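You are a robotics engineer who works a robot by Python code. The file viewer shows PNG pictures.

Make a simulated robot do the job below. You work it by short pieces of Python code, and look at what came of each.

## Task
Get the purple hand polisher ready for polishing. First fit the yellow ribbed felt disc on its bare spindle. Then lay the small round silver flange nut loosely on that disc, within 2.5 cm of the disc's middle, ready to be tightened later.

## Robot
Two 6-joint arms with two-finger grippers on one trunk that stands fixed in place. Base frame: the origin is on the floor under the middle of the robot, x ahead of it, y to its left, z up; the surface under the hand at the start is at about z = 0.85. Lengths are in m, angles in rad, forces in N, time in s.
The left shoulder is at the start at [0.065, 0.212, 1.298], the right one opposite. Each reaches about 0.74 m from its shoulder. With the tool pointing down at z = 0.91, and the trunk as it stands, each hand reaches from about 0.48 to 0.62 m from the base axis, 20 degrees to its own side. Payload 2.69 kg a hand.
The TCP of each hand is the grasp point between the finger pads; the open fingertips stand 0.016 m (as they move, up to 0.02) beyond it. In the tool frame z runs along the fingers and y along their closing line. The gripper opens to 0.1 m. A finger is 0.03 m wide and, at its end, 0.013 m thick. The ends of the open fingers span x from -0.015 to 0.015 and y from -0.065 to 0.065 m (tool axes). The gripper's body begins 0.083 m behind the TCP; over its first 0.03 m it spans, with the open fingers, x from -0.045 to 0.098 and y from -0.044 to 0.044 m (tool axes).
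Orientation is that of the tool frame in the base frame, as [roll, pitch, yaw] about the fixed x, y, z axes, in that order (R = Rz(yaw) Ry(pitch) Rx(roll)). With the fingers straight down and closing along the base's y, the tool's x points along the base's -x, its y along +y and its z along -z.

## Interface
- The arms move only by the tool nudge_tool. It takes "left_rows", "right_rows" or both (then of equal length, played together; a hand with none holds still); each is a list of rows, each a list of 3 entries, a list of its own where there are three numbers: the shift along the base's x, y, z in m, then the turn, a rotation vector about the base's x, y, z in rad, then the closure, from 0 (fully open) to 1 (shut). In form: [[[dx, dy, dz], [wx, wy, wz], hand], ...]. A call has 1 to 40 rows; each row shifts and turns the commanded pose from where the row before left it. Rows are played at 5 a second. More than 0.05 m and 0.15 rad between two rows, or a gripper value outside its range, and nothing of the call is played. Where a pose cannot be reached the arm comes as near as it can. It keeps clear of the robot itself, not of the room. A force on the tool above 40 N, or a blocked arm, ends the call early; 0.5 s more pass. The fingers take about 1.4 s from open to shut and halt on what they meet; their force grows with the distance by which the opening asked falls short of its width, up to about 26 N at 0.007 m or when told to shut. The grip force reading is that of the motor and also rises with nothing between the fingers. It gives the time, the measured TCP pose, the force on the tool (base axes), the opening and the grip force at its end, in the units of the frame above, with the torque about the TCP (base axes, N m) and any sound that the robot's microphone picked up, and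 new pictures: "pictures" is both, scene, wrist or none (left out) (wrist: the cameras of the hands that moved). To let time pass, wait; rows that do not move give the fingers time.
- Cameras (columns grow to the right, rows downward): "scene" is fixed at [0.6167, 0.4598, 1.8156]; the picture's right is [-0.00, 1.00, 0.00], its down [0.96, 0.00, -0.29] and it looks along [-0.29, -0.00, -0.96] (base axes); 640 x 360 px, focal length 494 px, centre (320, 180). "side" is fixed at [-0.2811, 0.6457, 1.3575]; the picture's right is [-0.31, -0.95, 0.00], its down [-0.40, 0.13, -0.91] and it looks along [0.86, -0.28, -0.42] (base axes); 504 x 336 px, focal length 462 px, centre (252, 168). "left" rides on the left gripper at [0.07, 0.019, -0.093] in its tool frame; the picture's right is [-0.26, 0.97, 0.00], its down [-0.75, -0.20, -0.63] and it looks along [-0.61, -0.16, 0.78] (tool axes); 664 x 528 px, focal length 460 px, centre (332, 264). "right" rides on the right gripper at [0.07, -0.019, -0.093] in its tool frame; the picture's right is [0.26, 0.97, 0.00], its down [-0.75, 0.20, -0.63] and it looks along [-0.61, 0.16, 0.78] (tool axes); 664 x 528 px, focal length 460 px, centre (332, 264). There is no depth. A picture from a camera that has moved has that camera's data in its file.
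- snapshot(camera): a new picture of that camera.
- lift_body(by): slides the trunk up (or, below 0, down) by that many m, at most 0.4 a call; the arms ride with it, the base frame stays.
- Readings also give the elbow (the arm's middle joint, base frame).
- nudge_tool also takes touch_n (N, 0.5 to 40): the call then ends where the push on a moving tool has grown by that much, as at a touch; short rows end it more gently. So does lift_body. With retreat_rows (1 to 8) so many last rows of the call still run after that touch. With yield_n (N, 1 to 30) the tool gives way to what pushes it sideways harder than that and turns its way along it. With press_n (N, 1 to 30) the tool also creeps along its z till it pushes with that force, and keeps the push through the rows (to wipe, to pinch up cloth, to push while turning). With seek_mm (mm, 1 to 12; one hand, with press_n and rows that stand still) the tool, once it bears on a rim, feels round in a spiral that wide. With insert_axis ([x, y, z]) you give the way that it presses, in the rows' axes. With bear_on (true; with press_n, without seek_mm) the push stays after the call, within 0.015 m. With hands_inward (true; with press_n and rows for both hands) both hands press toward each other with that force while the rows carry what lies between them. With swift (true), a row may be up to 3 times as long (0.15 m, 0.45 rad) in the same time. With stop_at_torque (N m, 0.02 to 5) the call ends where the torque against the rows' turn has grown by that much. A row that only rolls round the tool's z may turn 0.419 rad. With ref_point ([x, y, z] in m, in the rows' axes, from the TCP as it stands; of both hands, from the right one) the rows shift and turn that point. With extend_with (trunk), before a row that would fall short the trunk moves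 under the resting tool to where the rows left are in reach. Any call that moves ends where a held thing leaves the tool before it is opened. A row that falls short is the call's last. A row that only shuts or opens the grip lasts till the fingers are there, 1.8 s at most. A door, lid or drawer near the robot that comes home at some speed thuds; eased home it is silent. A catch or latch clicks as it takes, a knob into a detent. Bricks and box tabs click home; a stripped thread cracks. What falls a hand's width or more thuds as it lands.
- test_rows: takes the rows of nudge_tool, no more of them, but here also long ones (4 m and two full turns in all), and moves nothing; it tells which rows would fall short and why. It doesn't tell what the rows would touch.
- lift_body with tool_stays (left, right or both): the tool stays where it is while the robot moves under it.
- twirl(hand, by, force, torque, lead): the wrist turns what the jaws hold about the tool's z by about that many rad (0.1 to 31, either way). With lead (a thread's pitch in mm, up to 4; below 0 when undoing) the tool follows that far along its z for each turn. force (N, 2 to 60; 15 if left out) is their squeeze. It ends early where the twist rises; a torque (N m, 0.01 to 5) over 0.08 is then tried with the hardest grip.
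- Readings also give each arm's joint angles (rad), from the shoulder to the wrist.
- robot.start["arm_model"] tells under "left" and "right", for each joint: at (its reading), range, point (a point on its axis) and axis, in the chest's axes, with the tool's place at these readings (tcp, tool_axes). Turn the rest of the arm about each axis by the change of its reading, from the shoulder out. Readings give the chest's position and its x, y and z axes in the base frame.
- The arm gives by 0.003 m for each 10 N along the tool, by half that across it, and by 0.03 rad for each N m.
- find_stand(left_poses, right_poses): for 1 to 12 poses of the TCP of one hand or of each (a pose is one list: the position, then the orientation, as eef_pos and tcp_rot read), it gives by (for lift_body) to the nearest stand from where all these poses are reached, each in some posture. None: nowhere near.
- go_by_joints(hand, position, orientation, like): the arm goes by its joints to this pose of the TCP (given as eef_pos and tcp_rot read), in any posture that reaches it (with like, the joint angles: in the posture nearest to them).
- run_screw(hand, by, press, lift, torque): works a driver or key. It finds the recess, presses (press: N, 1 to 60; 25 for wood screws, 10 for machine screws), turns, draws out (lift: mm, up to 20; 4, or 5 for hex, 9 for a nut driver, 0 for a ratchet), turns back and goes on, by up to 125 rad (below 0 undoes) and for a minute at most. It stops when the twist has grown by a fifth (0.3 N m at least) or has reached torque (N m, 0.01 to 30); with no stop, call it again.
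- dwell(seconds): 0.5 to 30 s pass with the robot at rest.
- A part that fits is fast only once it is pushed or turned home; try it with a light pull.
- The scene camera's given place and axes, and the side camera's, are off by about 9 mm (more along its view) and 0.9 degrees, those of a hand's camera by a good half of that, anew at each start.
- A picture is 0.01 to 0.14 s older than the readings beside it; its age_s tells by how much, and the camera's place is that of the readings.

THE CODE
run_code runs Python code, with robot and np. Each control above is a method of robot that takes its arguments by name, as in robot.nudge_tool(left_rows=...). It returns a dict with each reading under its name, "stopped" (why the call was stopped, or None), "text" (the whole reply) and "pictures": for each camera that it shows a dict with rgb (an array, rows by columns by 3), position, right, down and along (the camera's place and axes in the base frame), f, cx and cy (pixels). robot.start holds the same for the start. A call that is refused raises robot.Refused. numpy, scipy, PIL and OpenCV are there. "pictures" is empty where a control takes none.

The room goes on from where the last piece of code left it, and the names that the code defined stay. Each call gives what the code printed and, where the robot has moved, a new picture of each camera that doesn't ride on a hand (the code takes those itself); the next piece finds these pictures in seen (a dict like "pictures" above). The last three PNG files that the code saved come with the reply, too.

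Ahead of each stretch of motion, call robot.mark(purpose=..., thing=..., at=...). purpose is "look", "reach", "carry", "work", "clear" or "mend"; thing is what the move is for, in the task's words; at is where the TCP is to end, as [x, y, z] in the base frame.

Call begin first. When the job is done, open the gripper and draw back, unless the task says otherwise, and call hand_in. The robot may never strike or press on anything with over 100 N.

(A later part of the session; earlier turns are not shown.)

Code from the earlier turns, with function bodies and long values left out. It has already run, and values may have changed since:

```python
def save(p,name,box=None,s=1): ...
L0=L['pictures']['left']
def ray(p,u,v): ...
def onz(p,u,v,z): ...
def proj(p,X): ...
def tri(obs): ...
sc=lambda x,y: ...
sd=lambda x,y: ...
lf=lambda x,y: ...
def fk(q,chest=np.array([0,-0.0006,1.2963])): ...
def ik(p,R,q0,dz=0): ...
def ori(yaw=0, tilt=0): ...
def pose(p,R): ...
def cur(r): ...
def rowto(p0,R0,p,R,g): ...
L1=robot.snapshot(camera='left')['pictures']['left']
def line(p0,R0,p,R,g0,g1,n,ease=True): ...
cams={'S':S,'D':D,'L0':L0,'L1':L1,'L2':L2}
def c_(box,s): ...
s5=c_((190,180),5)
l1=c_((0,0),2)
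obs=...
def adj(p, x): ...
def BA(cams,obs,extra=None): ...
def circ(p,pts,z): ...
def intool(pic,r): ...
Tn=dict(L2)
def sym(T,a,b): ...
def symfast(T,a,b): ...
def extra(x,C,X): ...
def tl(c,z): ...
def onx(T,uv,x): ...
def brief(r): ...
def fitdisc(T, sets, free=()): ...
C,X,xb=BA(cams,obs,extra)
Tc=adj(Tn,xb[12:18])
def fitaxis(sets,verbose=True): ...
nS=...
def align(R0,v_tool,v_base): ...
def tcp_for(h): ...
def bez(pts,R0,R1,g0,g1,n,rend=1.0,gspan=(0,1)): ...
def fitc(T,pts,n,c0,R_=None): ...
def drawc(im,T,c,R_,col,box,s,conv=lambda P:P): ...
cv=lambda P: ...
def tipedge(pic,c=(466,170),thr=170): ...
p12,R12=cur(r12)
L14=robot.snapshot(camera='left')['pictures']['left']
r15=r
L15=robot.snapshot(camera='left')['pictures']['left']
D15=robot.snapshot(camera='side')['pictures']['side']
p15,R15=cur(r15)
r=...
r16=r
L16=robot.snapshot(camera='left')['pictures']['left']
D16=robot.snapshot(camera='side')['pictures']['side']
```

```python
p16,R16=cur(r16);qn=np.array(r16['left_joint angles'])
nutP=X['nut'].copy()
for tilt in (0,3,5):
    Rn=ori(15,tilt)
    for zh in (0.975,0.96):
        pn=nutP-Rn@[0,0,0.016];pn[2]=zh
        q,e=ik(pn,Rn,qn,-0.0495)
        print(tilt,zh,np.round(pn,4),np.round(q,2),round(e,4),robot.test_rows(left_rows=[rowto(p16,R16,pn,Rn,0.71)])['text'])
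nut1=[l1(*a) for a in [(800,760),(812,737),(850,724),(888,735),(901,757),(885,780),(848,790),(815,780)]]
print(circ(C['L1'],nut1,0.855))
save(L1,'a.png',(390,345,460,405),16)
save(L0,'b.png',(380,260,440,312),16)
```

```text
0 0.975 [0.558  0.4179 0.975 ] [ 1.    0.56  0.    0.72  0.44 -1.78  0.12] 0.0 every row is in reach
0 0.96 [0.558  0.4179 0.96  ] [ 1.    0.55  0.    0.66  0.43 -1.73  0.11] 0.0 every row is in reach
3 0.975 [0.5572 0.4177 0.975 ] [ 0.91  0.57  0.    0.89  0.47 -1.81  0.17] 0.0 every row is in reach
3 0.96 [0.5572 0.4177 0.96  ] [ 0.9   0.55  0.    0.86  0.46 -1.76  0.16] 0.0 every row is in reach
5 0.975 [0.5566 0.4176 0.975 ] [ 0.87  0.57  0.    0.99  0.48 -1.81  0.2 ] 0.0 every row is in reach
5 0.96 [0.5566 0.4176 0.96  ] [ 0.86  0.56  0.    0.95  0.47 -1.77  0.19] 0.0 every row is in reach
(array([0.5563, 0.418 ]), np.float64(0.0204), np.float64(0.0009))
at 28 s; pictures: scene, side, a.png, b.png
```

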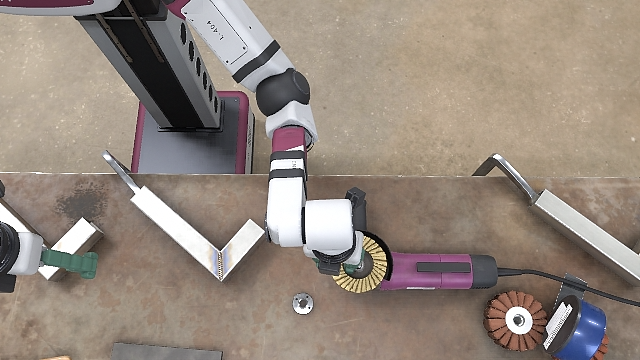

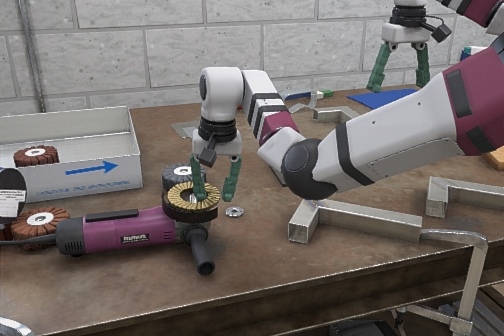

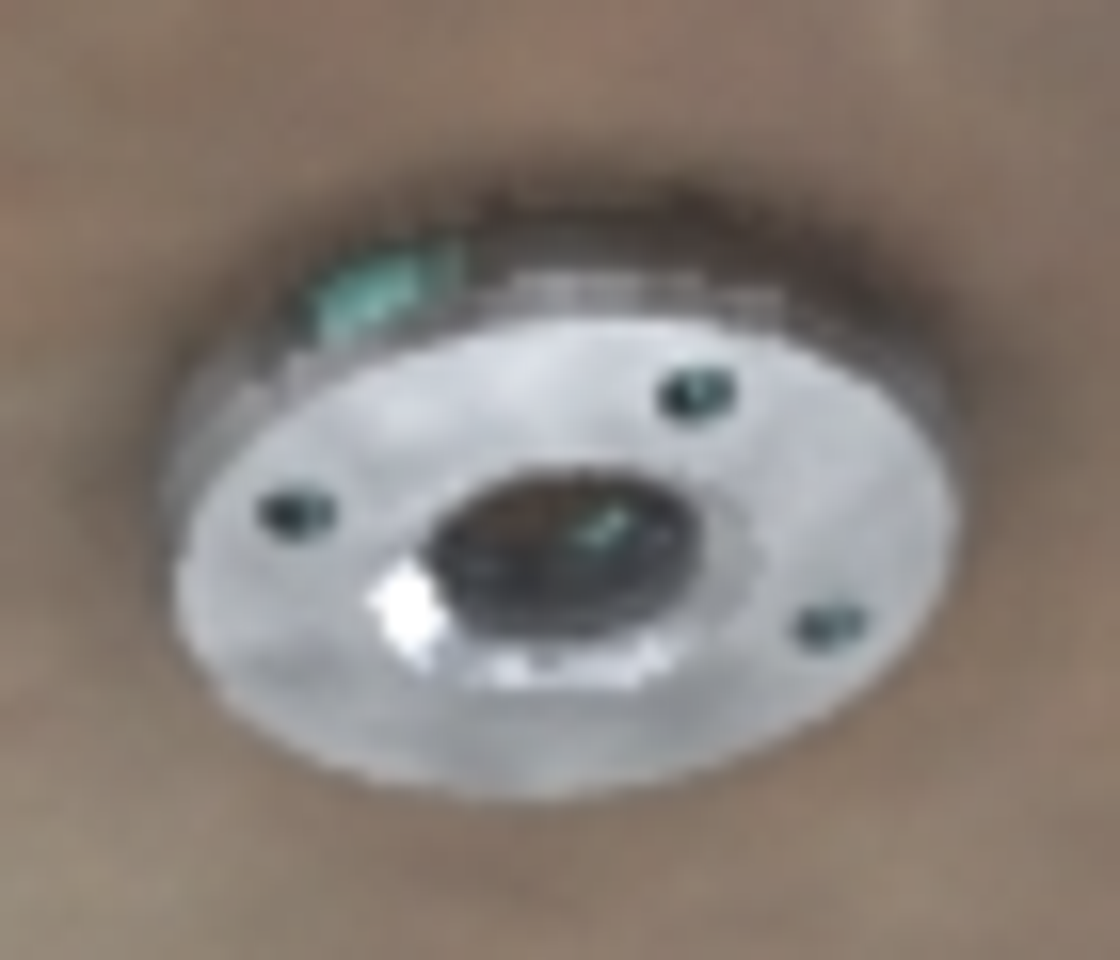

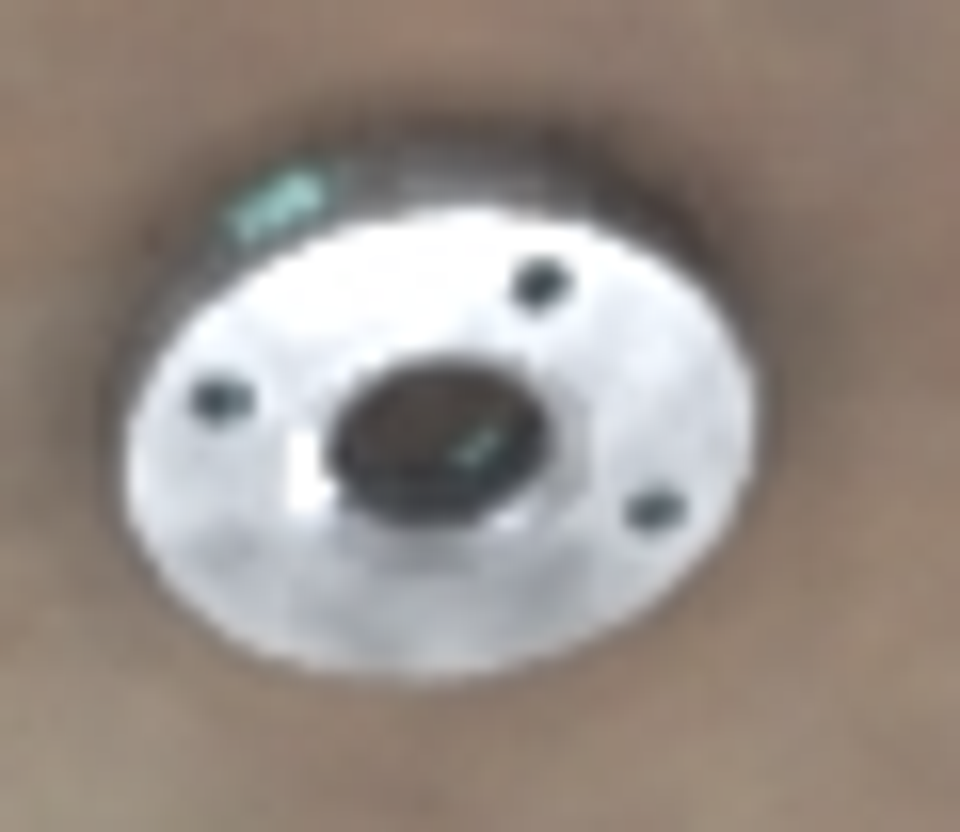

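```python
Rn=ori(15,0);pn=np.array([0.558,0.418,0.962])
robot.mark(purpose='clear',thing='yellow ribbed felt disc',at=list(map(float,p16+0.019*nS)))
r=robot.nudge_tool(left_rows=[[list(map(float,s*nS)),[0,0,0],0.71] for s in (0.003,0.004,0.005,0.007)]);brief(r);r17=r
L17=robot.snapshot(camera='left')['pictures']['left'];save(L17,'b.png',None,2)
if r['stopped'] is None and 'heard' not in r['text']:
    p_c,R_c=cur(r)
    robot.mark(purpose='reach',thing='silver flange nut',at=[0.558,0.418,0.872])
    rows,Pp,RR=bez([p_c,p_c+[0.015,-0.012,0.016],[0.55,0.425,0.985],pn],R_c,Rn,0.71,0.44,7,1.0,(0.15,0.9))
    print(np.round(Pp,3));t=robot.test_rows(left_rows=rows)['text'];print(t)
    if t.startswith('every'):
        r=robot.nudge_tool(left_rows=rows);brief(r);r18=r
        L18=robot.snapshot(camera='left')['pictures']['left'];save(L18,'a.png',None,2)
        D18=robot.snapshot(camera='side')['pictures']['side'];S18=robot.snapshot(camera='scene')['pictures']['scene']
        save(D18,'c.png',(130,140,270,260),8)
```

```text
{'t': 29.1, 'stopped': None, 'left_eef_pos': [0.4848, 0.4773, 0.9725], 'left_tcp_rot': [3.068, 0.071, 2.965], 'left_wrist_force': [-0.5, -0.2, -0.1], 'left_torque': [0.0, 0.01, 0.02], 'left_width': 0.029, 'left_finger_force': 0.1, 'left_joint angles': [0.579, 0.771, 0.0, 1.367, 0.682, -1.895, -0.171]}
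trunk travel left (down, up): [-0.805, 0.135]
[[0.485 0.477 0.972]
 [0.49  0.473 0.977]
 [0.501 0.464 0.981]
 [0.516 0.453 0.982]
 [0.531 0.44  0.981]
 [0.545 0.429 0.976]
 [0.554 0.421 0.969]
 [0.558 0.418 0.962]]
every row is in reach
{'t': 31.6, 'stopped': None, 'left_eef_pos': [0.5583, 0.4197, 0.9618], 'left_tcp_rot': [3.141, -0.007, -2.881], 'left_wrist_force': [0.0, -0.1, -0.5], 'left_torque': [0.03, 0.01, -0.03], 'left_width': 0.0556, 'left_finger_force': 0.2, 'left_joint angles': [1.016, 0.546, 0.0, 0.632, 0.424, -1.721, 0.096]}
trunk travel left (down, up): [-0.805, 0.135]
at 32 s; pictures: scene, side, b.png, a.png, c.png
```

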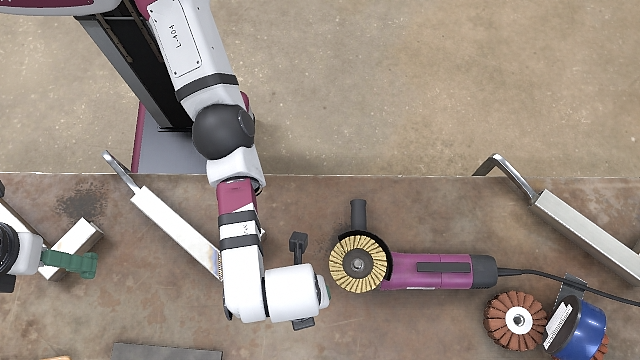

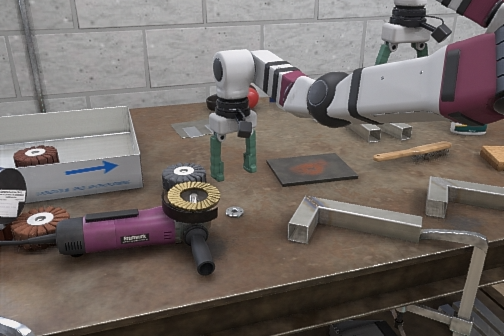

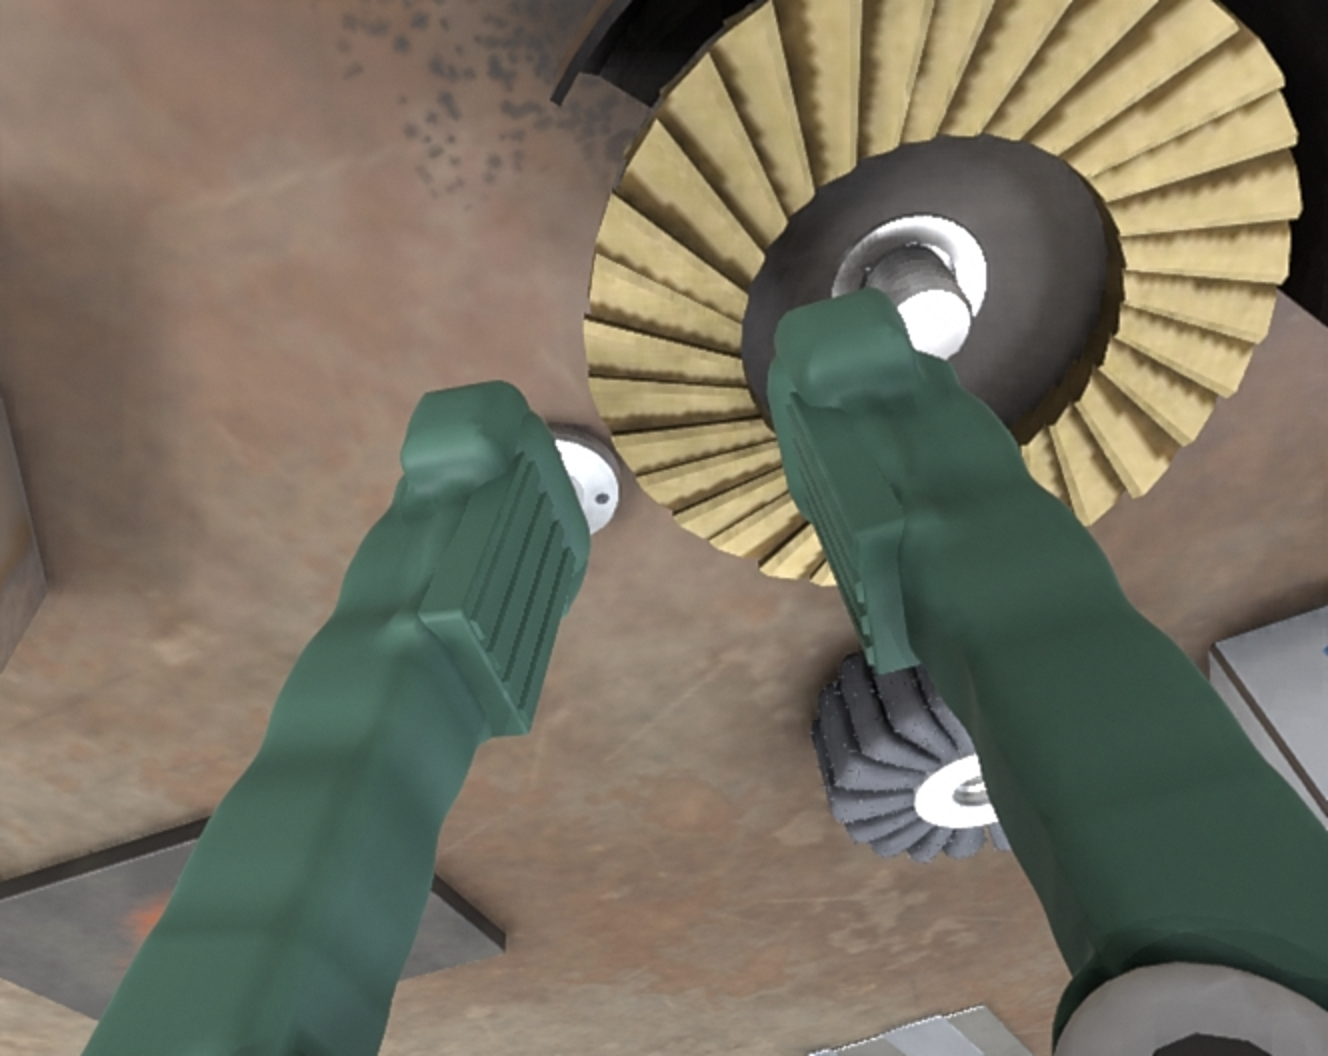

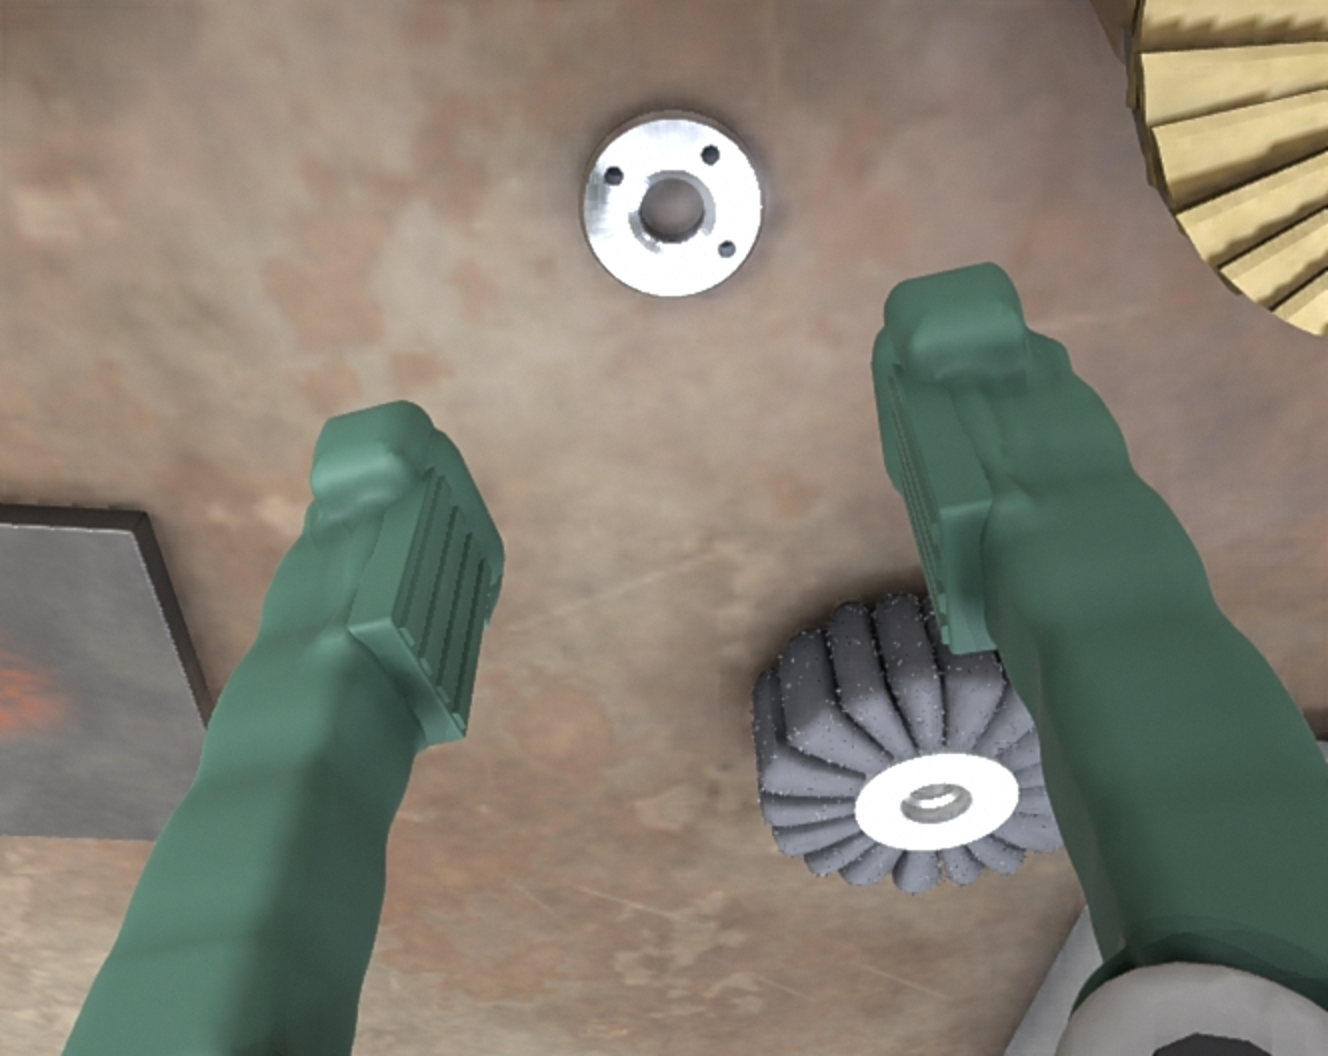

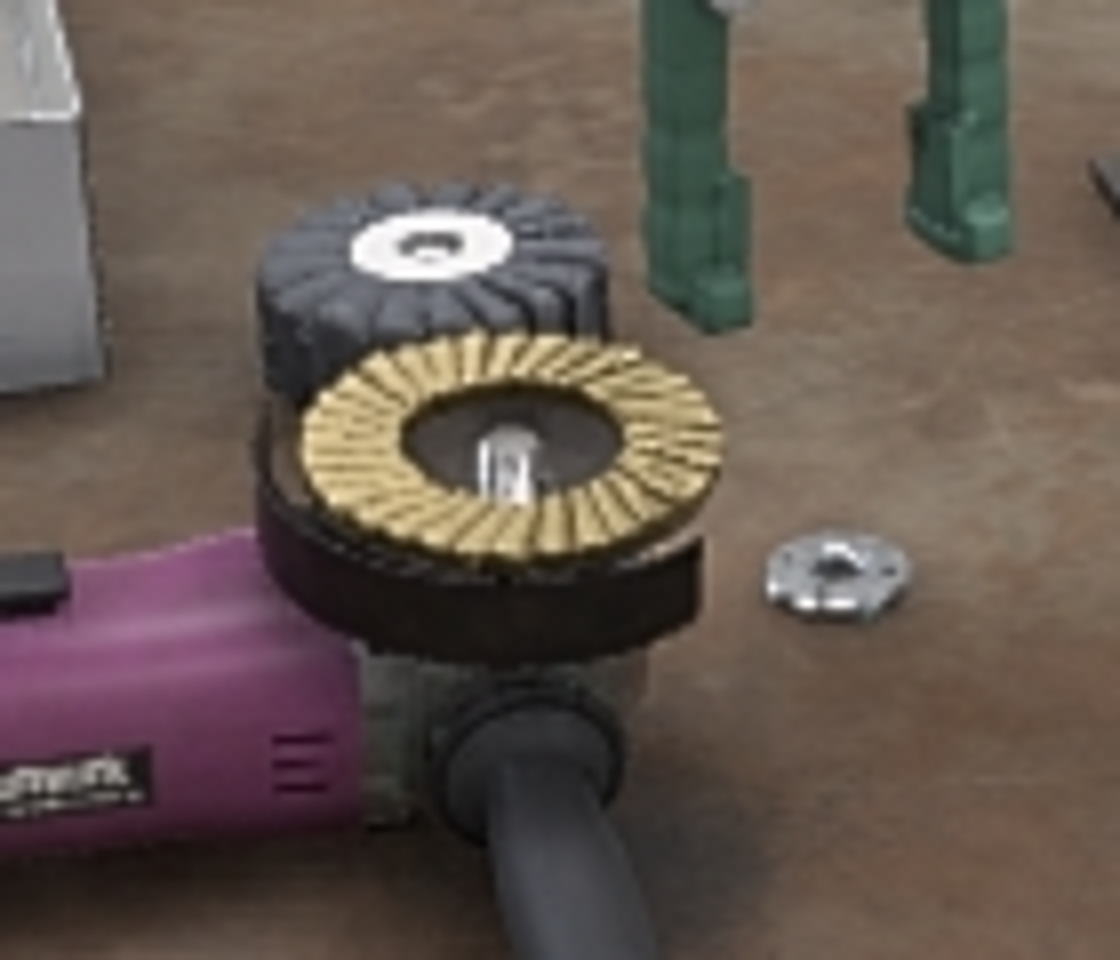

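```python
cams['L18']=L18
obs['nh1']['L18']=l1(711,154);obs['nh2']['L18']=l1(727,249)
n1=c_((390,345),16);n0=c_((380,260),16)
obs['nh1']['L1']=n1(697,395);obs['nh2']['L1']=n1(830,623);obs['nh1']['L0']=n0(541,284);obs['nh2']['L0']=n0(655,509)
obs['nh3']={'S':s5(532,596),'L1':n1(296,513),'L0':n0(221,400),'L18':l1(613,175)}
obs['nut']['L18']=l1(673,206);obs['nut']['L1']=n1(567,560);obs['nut']['L0']=n0(441,443)
C,X,xb=BA(cams,obs,extra)
Tc2=adj(Tn,xb[12:18])
save(L18,'a.png',(280,45,395,160),10)
```

```text
nut [0.5571 0.419  0.8549] [0.0013 0.0008 0.0031] {'S': [0.1, -0.3], 'D': [-0.2, 0.1], 'L0': [0.3, -0.1], 'L1': [0.1, -0.5], 'L2': [-1.1, -0.3], 'L18': [0.2, 0.7]}
nh1 [0.5457 0.4266 0.8556] [0.0013 0.0007 0.0031] {'S': [0.0, 0.1], 'L0': [0.1, 0.2], 'L1': [-0.0, 0.1], 'L2': [0.5, 0.1], 'L18': [-0.3, -0.3]}
nh2 [0.5659 0.4308 0.8553] [0.0013 0.0008 0.0031] {'S': [0.1, 0.3], 'L0': [0.3, 0.2], 'L1': [-0.0, 0.2], 'L2': [0.0, 0.0], 'L18': [-0.2, -0.4]}
spin [0.494  0.5168 0.9424] [0.0012 0.0006 0.0028] {'S': [0.0, 0.2], 'D': [0.1, 0.1], 'L2': [0.2, -0.6], 'L7': [0.0, 0.7]}
flange [0.4948 0.5176 0.9253] [0.0012 0.0006 0.0028] {'S': [-0.0, 0.1], 'D': [-0.0, 0.5], 'L2': [0.2, 0.6], 'L7': [-0.5, -0.3]}
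hole [0.401  0.6389 0.853 ] [0.0012 0.0007 0.0029] {'S': [-0.2, 0.0], 'D': [0.1, 0.1], 'L2': [0.2, 0.1]}
hend [0.3626 0.5253 0.8669] [0.0012 0.0006 0.0029] {'D': [-0.2, 0.1], 'L0': [0.0, -0.5], 'L2': [-0.2, 0.4]}
guard [0.523  0.5715 0.9452] [0.0013 0.0006 0.0028] {'S': [-0.1, 0.0], 'L2': [0.1, -0.0]}
t1 [0.4025 0.3161 0.8875] [0.0014 0.0008 0.003 ] {'S': [0.2, -0.0], 'D': [0.3, 0.1], 'L0': [0.5, 0.3], 'L1': [-0.3, -0.0]}
t2 [0.4266 0.3458 0.8879] [0.0014 0.0007 0.003 ] {'S': [-0.0, -0.2], 'D': [0.6, 0.4], 'L0': [-0.4, 0.2], 'L1': [0.9, 0.4]}
t3 [0.5213 0.2684 0.8859] [0.0016 0.001  0.0031] {'S': [-0.1, 0.1], 'D': [-0.3, -0.5], 'L0': [-0.4, -0.4], 'L1': [0.0, -0.3]}
p1 [0.6442 0.2739 0.8573] [0.0017 0.0012 0.0034] {'S': [0.1, 0.0], 'D': [-0.3, 0.2], 'L0': [-0.4, 0.1], 'L1': [-0.1, 0.2]}
v1 [0.4656 0.5693 0.8731] [0.0012 0.0006 0.0029] {'L2': [-0.0, -0.0], 'L3': [0.3, -0.1], 'D': [0.4, -0.7], 'L4': [-0.1, -0.0], 'L7': [-0.0, -0.5]}
v3 [0.4648 0.5685 0.8869] [0.0012 0.0006 0.0028] {'L2': [-0.2, -0.5], 'L3': [0.0, 0.2], 'D': [-0.2, -0.2], 'L4': [0.3, -0.2], 'L7': [-0.2, 0.3]}
hole2 [0.3635 0.6971 0.8532] [0.0012 0.0008 0.0029] {'S': [0.1, 0.1], 'D': [-0.1, -0.0], 'L4': [-0.2, 0.0]}
guard2 [0.4454 0.4818 0.9363] [0.0012 0.0007 0.0028] {'S': [-0.4, -0.6], 'D': [0.1, -0.2], 'L7': [0.7, -0.1]}
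nh3 [0.5501 0.4063 0.8553] [0.0013 0.0008 0.0032] {'S': [0.0, 0.2], 'L1': [-0.1, 0.1], 'L0': [-0.0, 0.1], 'L18': [0.1, -0.2]}
[[-0.0053 -0.005   0.0041  0.006  -0.0042 -0.0018]
 [-0.0026 -0.0029 -0.0051  0.0011 -0.003  -0.0022]
 [-0.0022 -0.      0.0009  0.0055  0.0041 -0.0021]] 29.813463630162147
at 32 s; pictures: a.png
```

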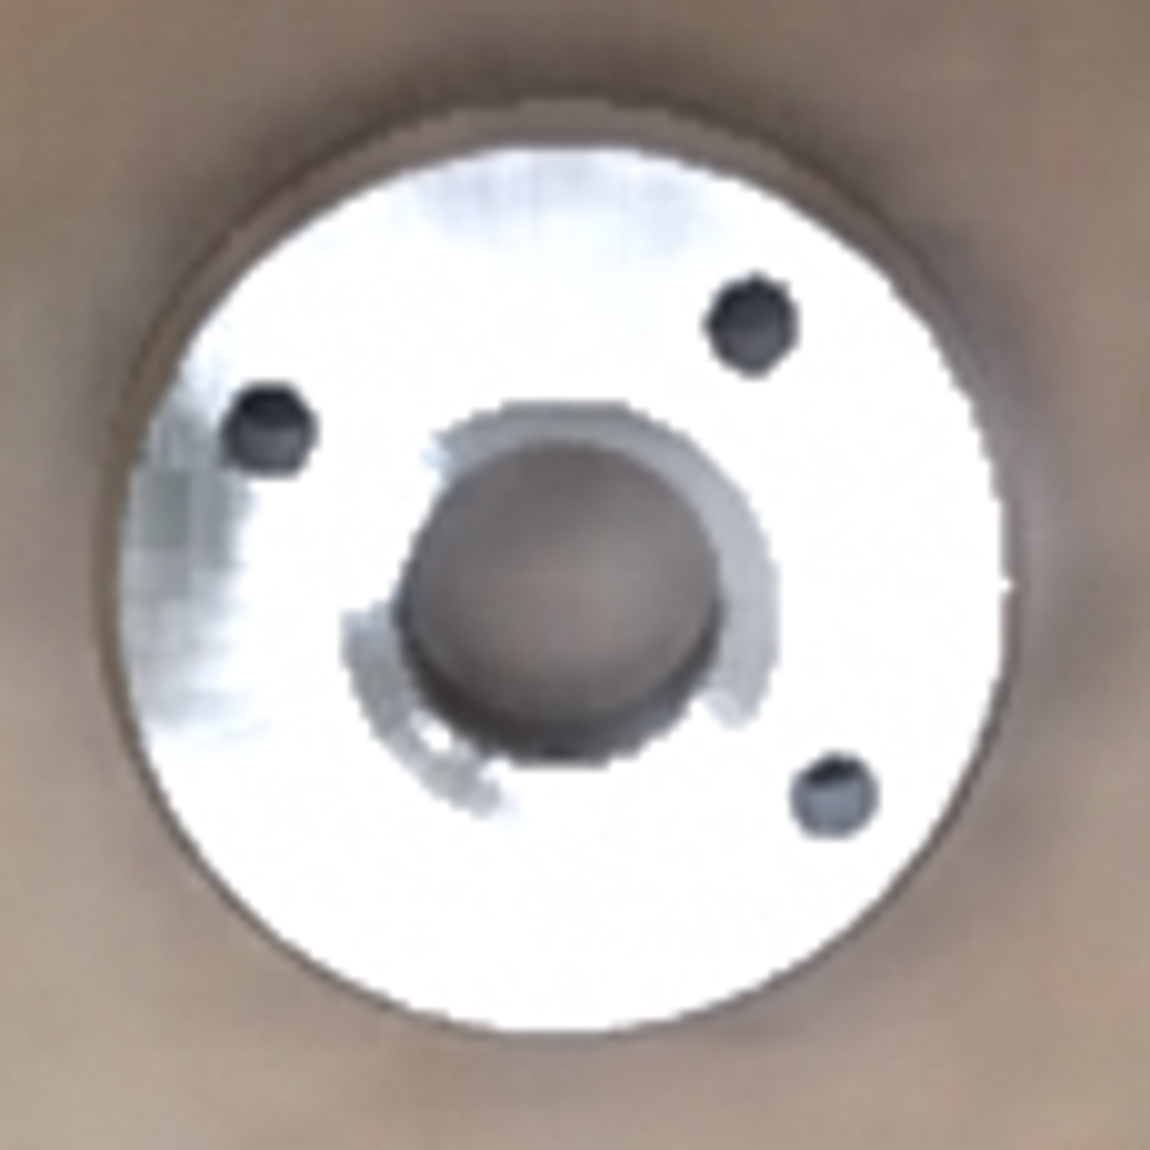

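```python
n18=c_((280,45),10)
rim=[n18(*a) for a in [(560,146),(750,190),(900,295),(985,450),(1006,600),(960,780),(850,920),(700,1008),(550,1032),(370,990),(220,870),(135,700),(122,550),(180,380),(320,215)]]
bore=[n18(*a) for a in [(560,440),(660,475),(722,590),(695,700),(600,768),(470,752),(398,640),(415,530),(470,468)]]
bot=[n18(*a) for a in [(560,95),(720,118),(400,128),(270,205),(170,330)]]
p18,R18=cur(r18)
zt=0.8554
a=circ(C['L18'],rim,zt);print(a,circ(C['L18'],bore,zt-0.001))
for z in(0.848,0.849,0.85,0.851):print(z,[round(np.linalg.norm(onz(C['L18'],*b,z)[:2]-a[0]),4) for b in bot])
nutT=R18.T@(np.r_[a[0],zt]-p18);print('nut in tool',nutT)
print('direct',fitc(Tc2,rim,R18.T@[0,0,-1.],np.array([0,0,p18[2]-zt])),fitc(Tc,rim,R18.T@[0,0,-1.],np.array([0,0,p18[2]-zt])))
print('straight-down offset (base)',a[0]-p18[:2])
```

```text
(array([0.5581, 0.4188]), np.float64(0.0191), np.float64(0.0001)) (array([0.5583, 0.4186]), np.float64(0.0072), np.float64(8e-05))
0.848 [np.float64(0.0192), np.float64(0.0194), np.float64(0.0191), np.float64(0.0193), np.float64(0.0195)]
0.849 [np.float64(0.0194), np.float64(0.0196), np.float64(0.0194), np.float64(0.0195), np.float64(0.0196)]
0.85 [np.float64(0.0196), np.float64(0.0198), np.float64(0.0196), np.float64(0.0197), np.float64(0.0196)]
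0.851 [np.float64(0.0199), np.float64(0.0201), np.float64(0.0198), np.float64(0.0198), np.float64(0.0197)]
nut in tool [-0.00031967 -0.00088114  0.10639987]
direct (array([0.0001, 0.0006, 0.    ]), np.float64(0.0192), np.float64(0.1)) (array([-0.0004,  0.0003, -0.    ]), np.float64(0.0192), np.float64(0.101))
straight-down offset (base) [-0.0002 -0.0009]
at 32 s; pictures: none, as the robot has not moved
```

```python
r=robot.lift_body(by=-0.072);brief(r);r19=r
L19=robot.snapshot(camera='left')['pictures']['left'];save(L19,'b.png',None,2)
def nutfit(pic,T,R_,z0,n,rad=(25,110)):
    # centre of the bright top face, from its edge
    from scipy.ndimage import map_coordinates
    return None
D19=robot.snapshot(camera='side')['pictures']['side'];save(D19,'c.png',(195,160,275,230),14)
save(L19,'a.png',(260,110,450,290),7)
```

```text
{'t': 33.0, 'stopped': None, 'left_eef_pos': [0.5579, 0.4191, 0.8904], 'left_tcp_rot': [3.139, -0.006, -2.881], 'left_wrist_force': [-0.4, 0.3, 0.5], 'left_torque': [0.02, -0.01, -0.02], 'left_width': 0.0556, 'left_finger_force': 0.0, 'left_joint angles': [1.009, 0.546, 0.0, 0.646, 0.428, -1.728, 0.099]}
trunk travel left (down, up): [-0.733, 0.207]
at 33 s; pictures: scene, side, b.png, c.png, a.png
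```

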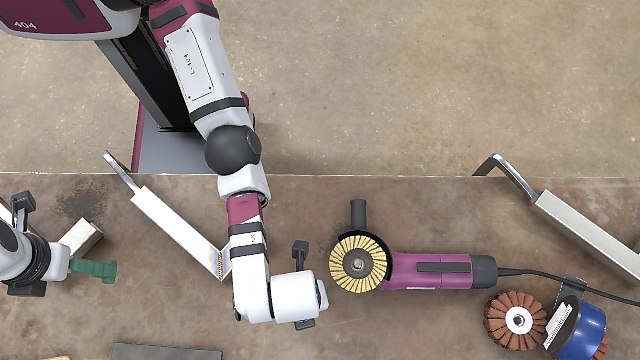

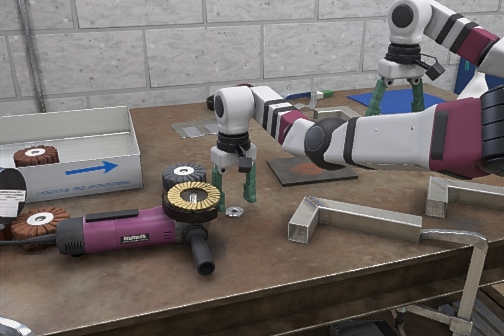

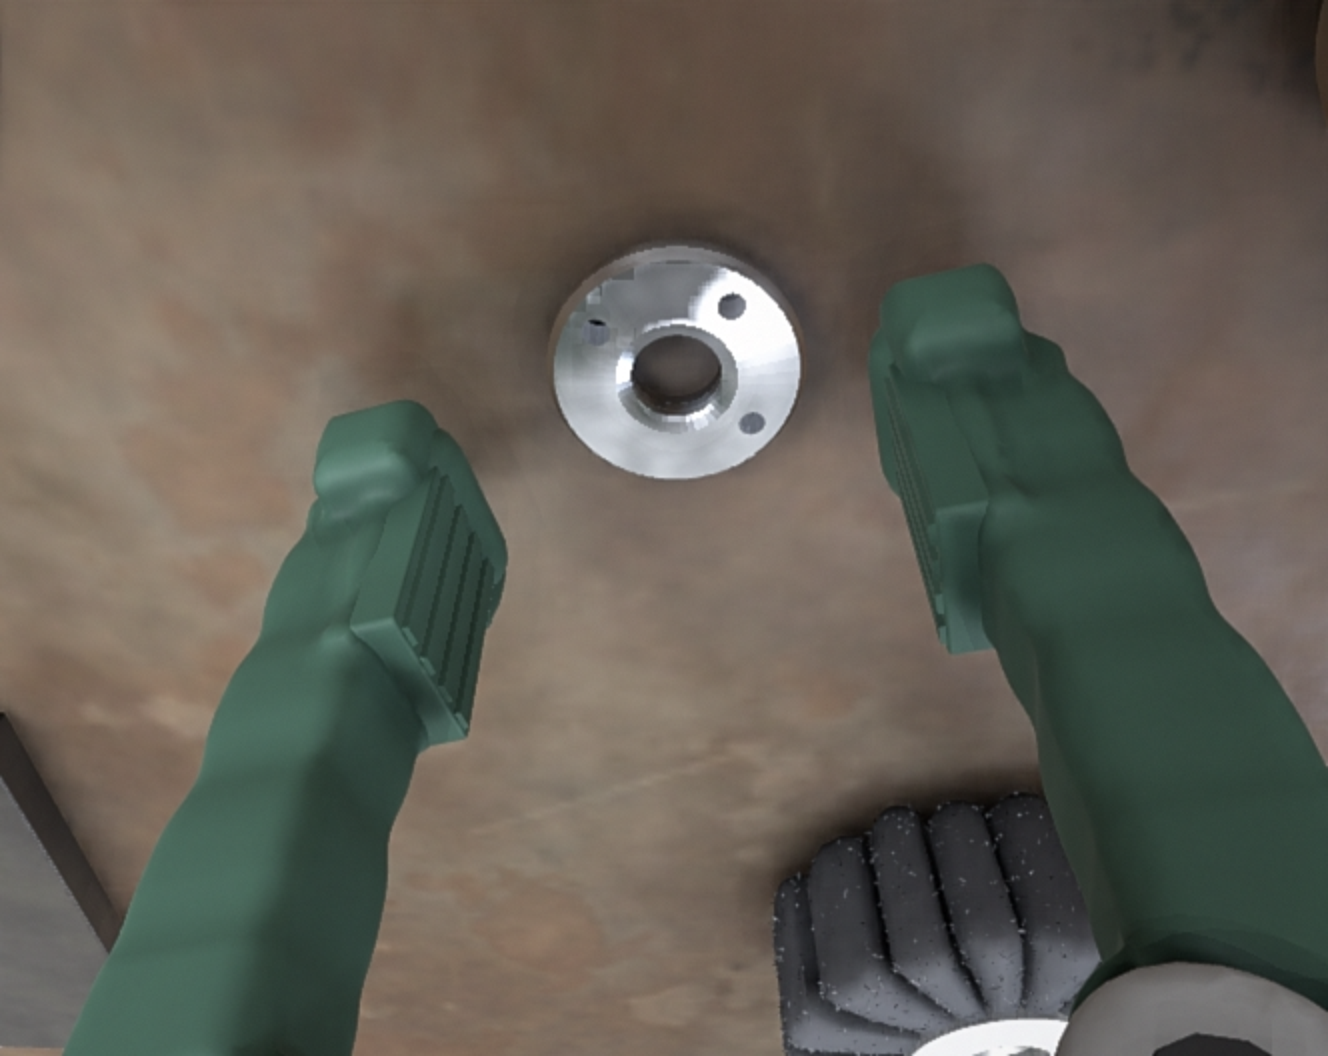

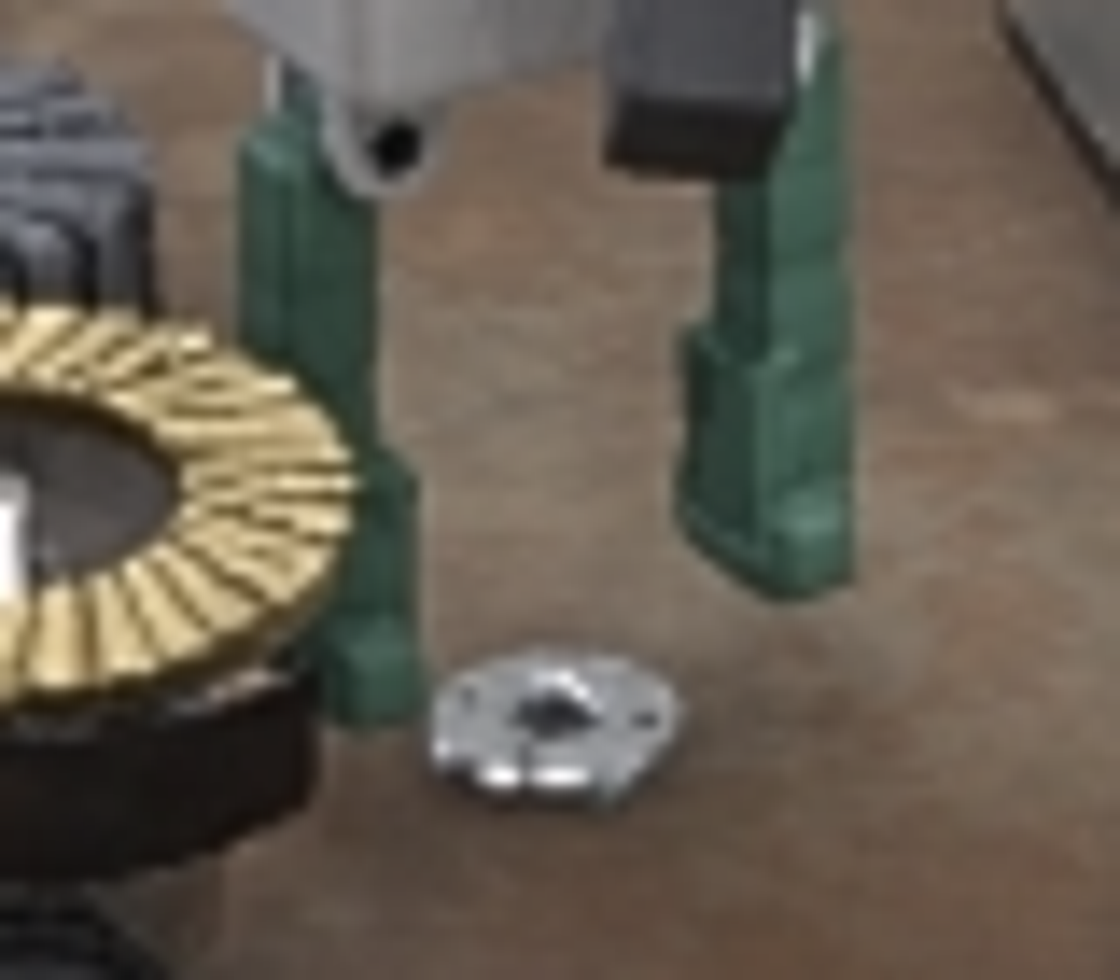

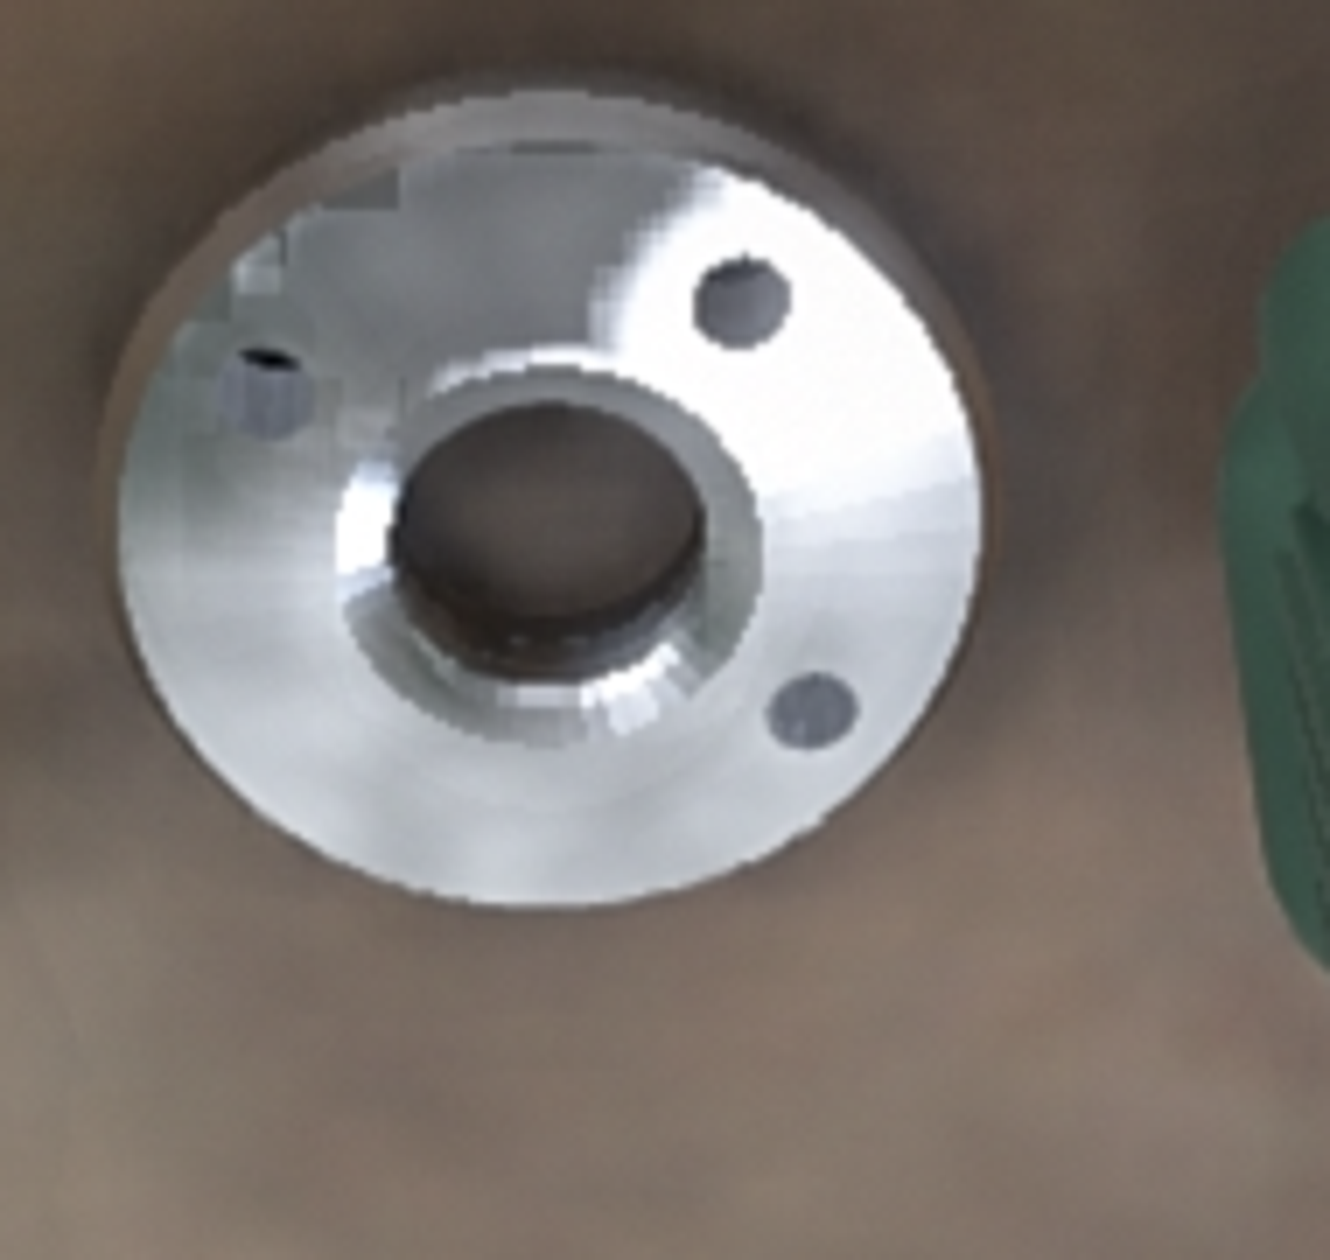

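```python
n19=c_((260,110),7)
rim19=[n19(*a) for a in [(560,150),(740,180),(880,285),(965,420),(982,540),(940,700),(830,820),(690,890),(540,908),(380,880),(230,785),(135,640),(120,510),(175,345),(300,215)]]
p19,R19=cur(r19);dn=R19.T@[0,0,-1.]
for h in(0.033,0.035,0.037):print(h,fitc(Tc,rim19,dn,np.array([0,0,h])),fitc(Tc2,rim19,dn,np.array([0,0,h])))
r=robot.lift_body(by=-0.019,touch_n=3);brief(r);r20=r
L20=robot.snapshot(camera='left')['pictures']['left'];save(L20,'b.png',None,2)
D20=robot.snapshot(camera='side')['pictures']['side'];save(D20,'c.png',(195,160,275,230),14)
```

```text
0.033 (array([-0.    ,  0.0007,  0.    ]), np.float64(0.019), np.float64(0.118)) (array([0.0005, 0.0009, 0.    ]), np.float64(0.019), np.float64(0.12))
0.035 (array([-0.0011,  0.0004, -0.    ]), np.float64(0.0193), np.float64(0.12)) (array([-0.0006,  0.0006, -0.    ]), np.float64(0.0193), np.float64(0.122))
0.037 (array([-0.0023,  0.0002, -0.    ]), np.float64(0.0196), np.float64(0.122)) (array([-0.0017,  0.0003, -0.    ]), np.float64(0.0196), np.float64(0.123))
{'t': 34.9, 'stopped': None, 'left_eef_pos': [0.5599, 0.4192, 0.8703], 'left_tcp_rot': [3.14, -0.007, -2.882], 'left_wrist_force': [0.2, -0.2, -0.1], 'left_torque': [0.0, 0.0, 0.01], 'left_width': 0.0556, 'left_finger_force': 0.0, 'left_joint angles': [1.012, 0.546, 0.0, 0.641, 0.426, -1.726, 0.098]}
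trunk travel left (down, up): [-0.714, 0.226]
at 35 s; pictures: scene, side, b.png, c.png
```

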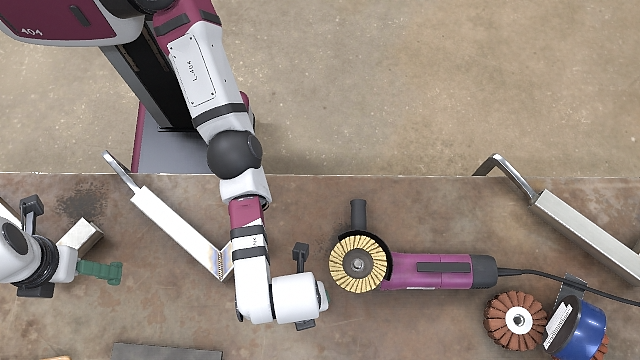

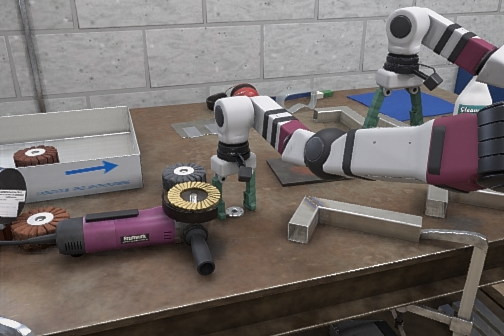

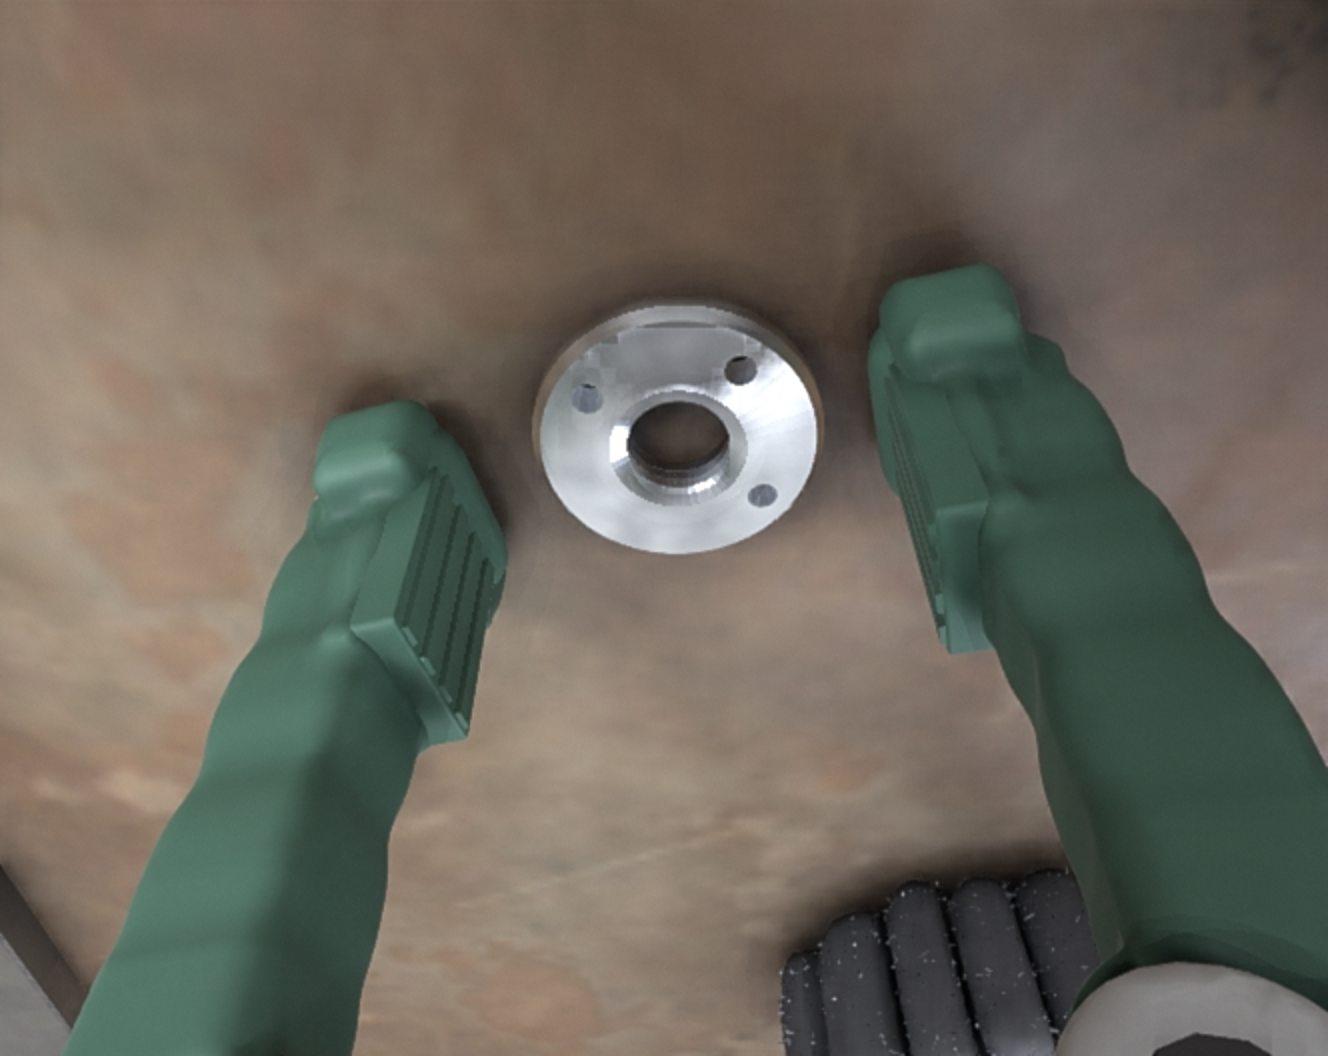

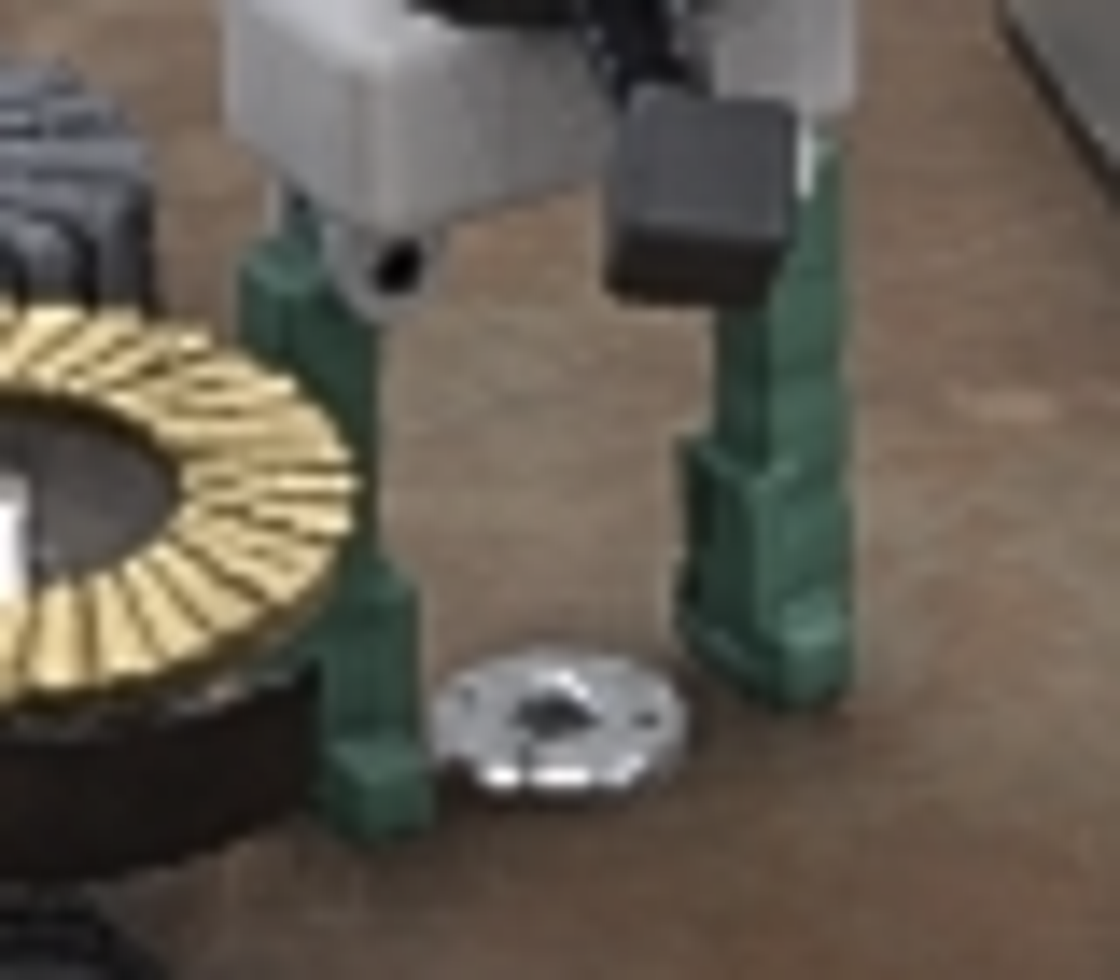

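```python
r=robot.nudge_tool(left_rows=[[[0,0,0],[0,0,0],0.57],[[0,0,0],[0,0,0],0.68],[[0,0,0],[0,0,0],0.68]]);brief(r);r21=r
L21=robot.snapshot(camera='left')['pictures']['left'];save(L21,'b.png',None,2)
if 0.035<r['left_width']<0.043 and r['left_finger_force']>10:
    robot.mark(purpose='carry',thing='silver flange nut',at=[0.494,0.515,0.962])
    r=robot.lift_body(by=0.098);brief(r);r22=r
    L22=robot.snapshot(camera='left')['pictures']['left'];save(L22,'a.png',(230,130,450,300),6)
    D22=robot.snapshot(camera='side')['pictures']['side'];save(D22,'c.png',(195,125,275,195),14)
```

```text
{'t': 36.2, 'stopped': None, 'left_eef_pos': [0.5573, 0.4182, 0.8763], 'left_tcp_rot': [-3.141, -0.003, -2.881], 'left_wrist_force': [-0.8, 1.0, 9.0], 'left_torque': [-0.14, -0.06, 0.0], 'left_width': 0.0334, 'left_finger_force': 2.9, 'left_joint angles': [1.018, 0.552, 0.0, 0.642, 0.431, -1.731, 0.096]}
trunk travel left (down, up): [-0.714, 0.226]
at 36 s; pictures: scene, side, b.png
```

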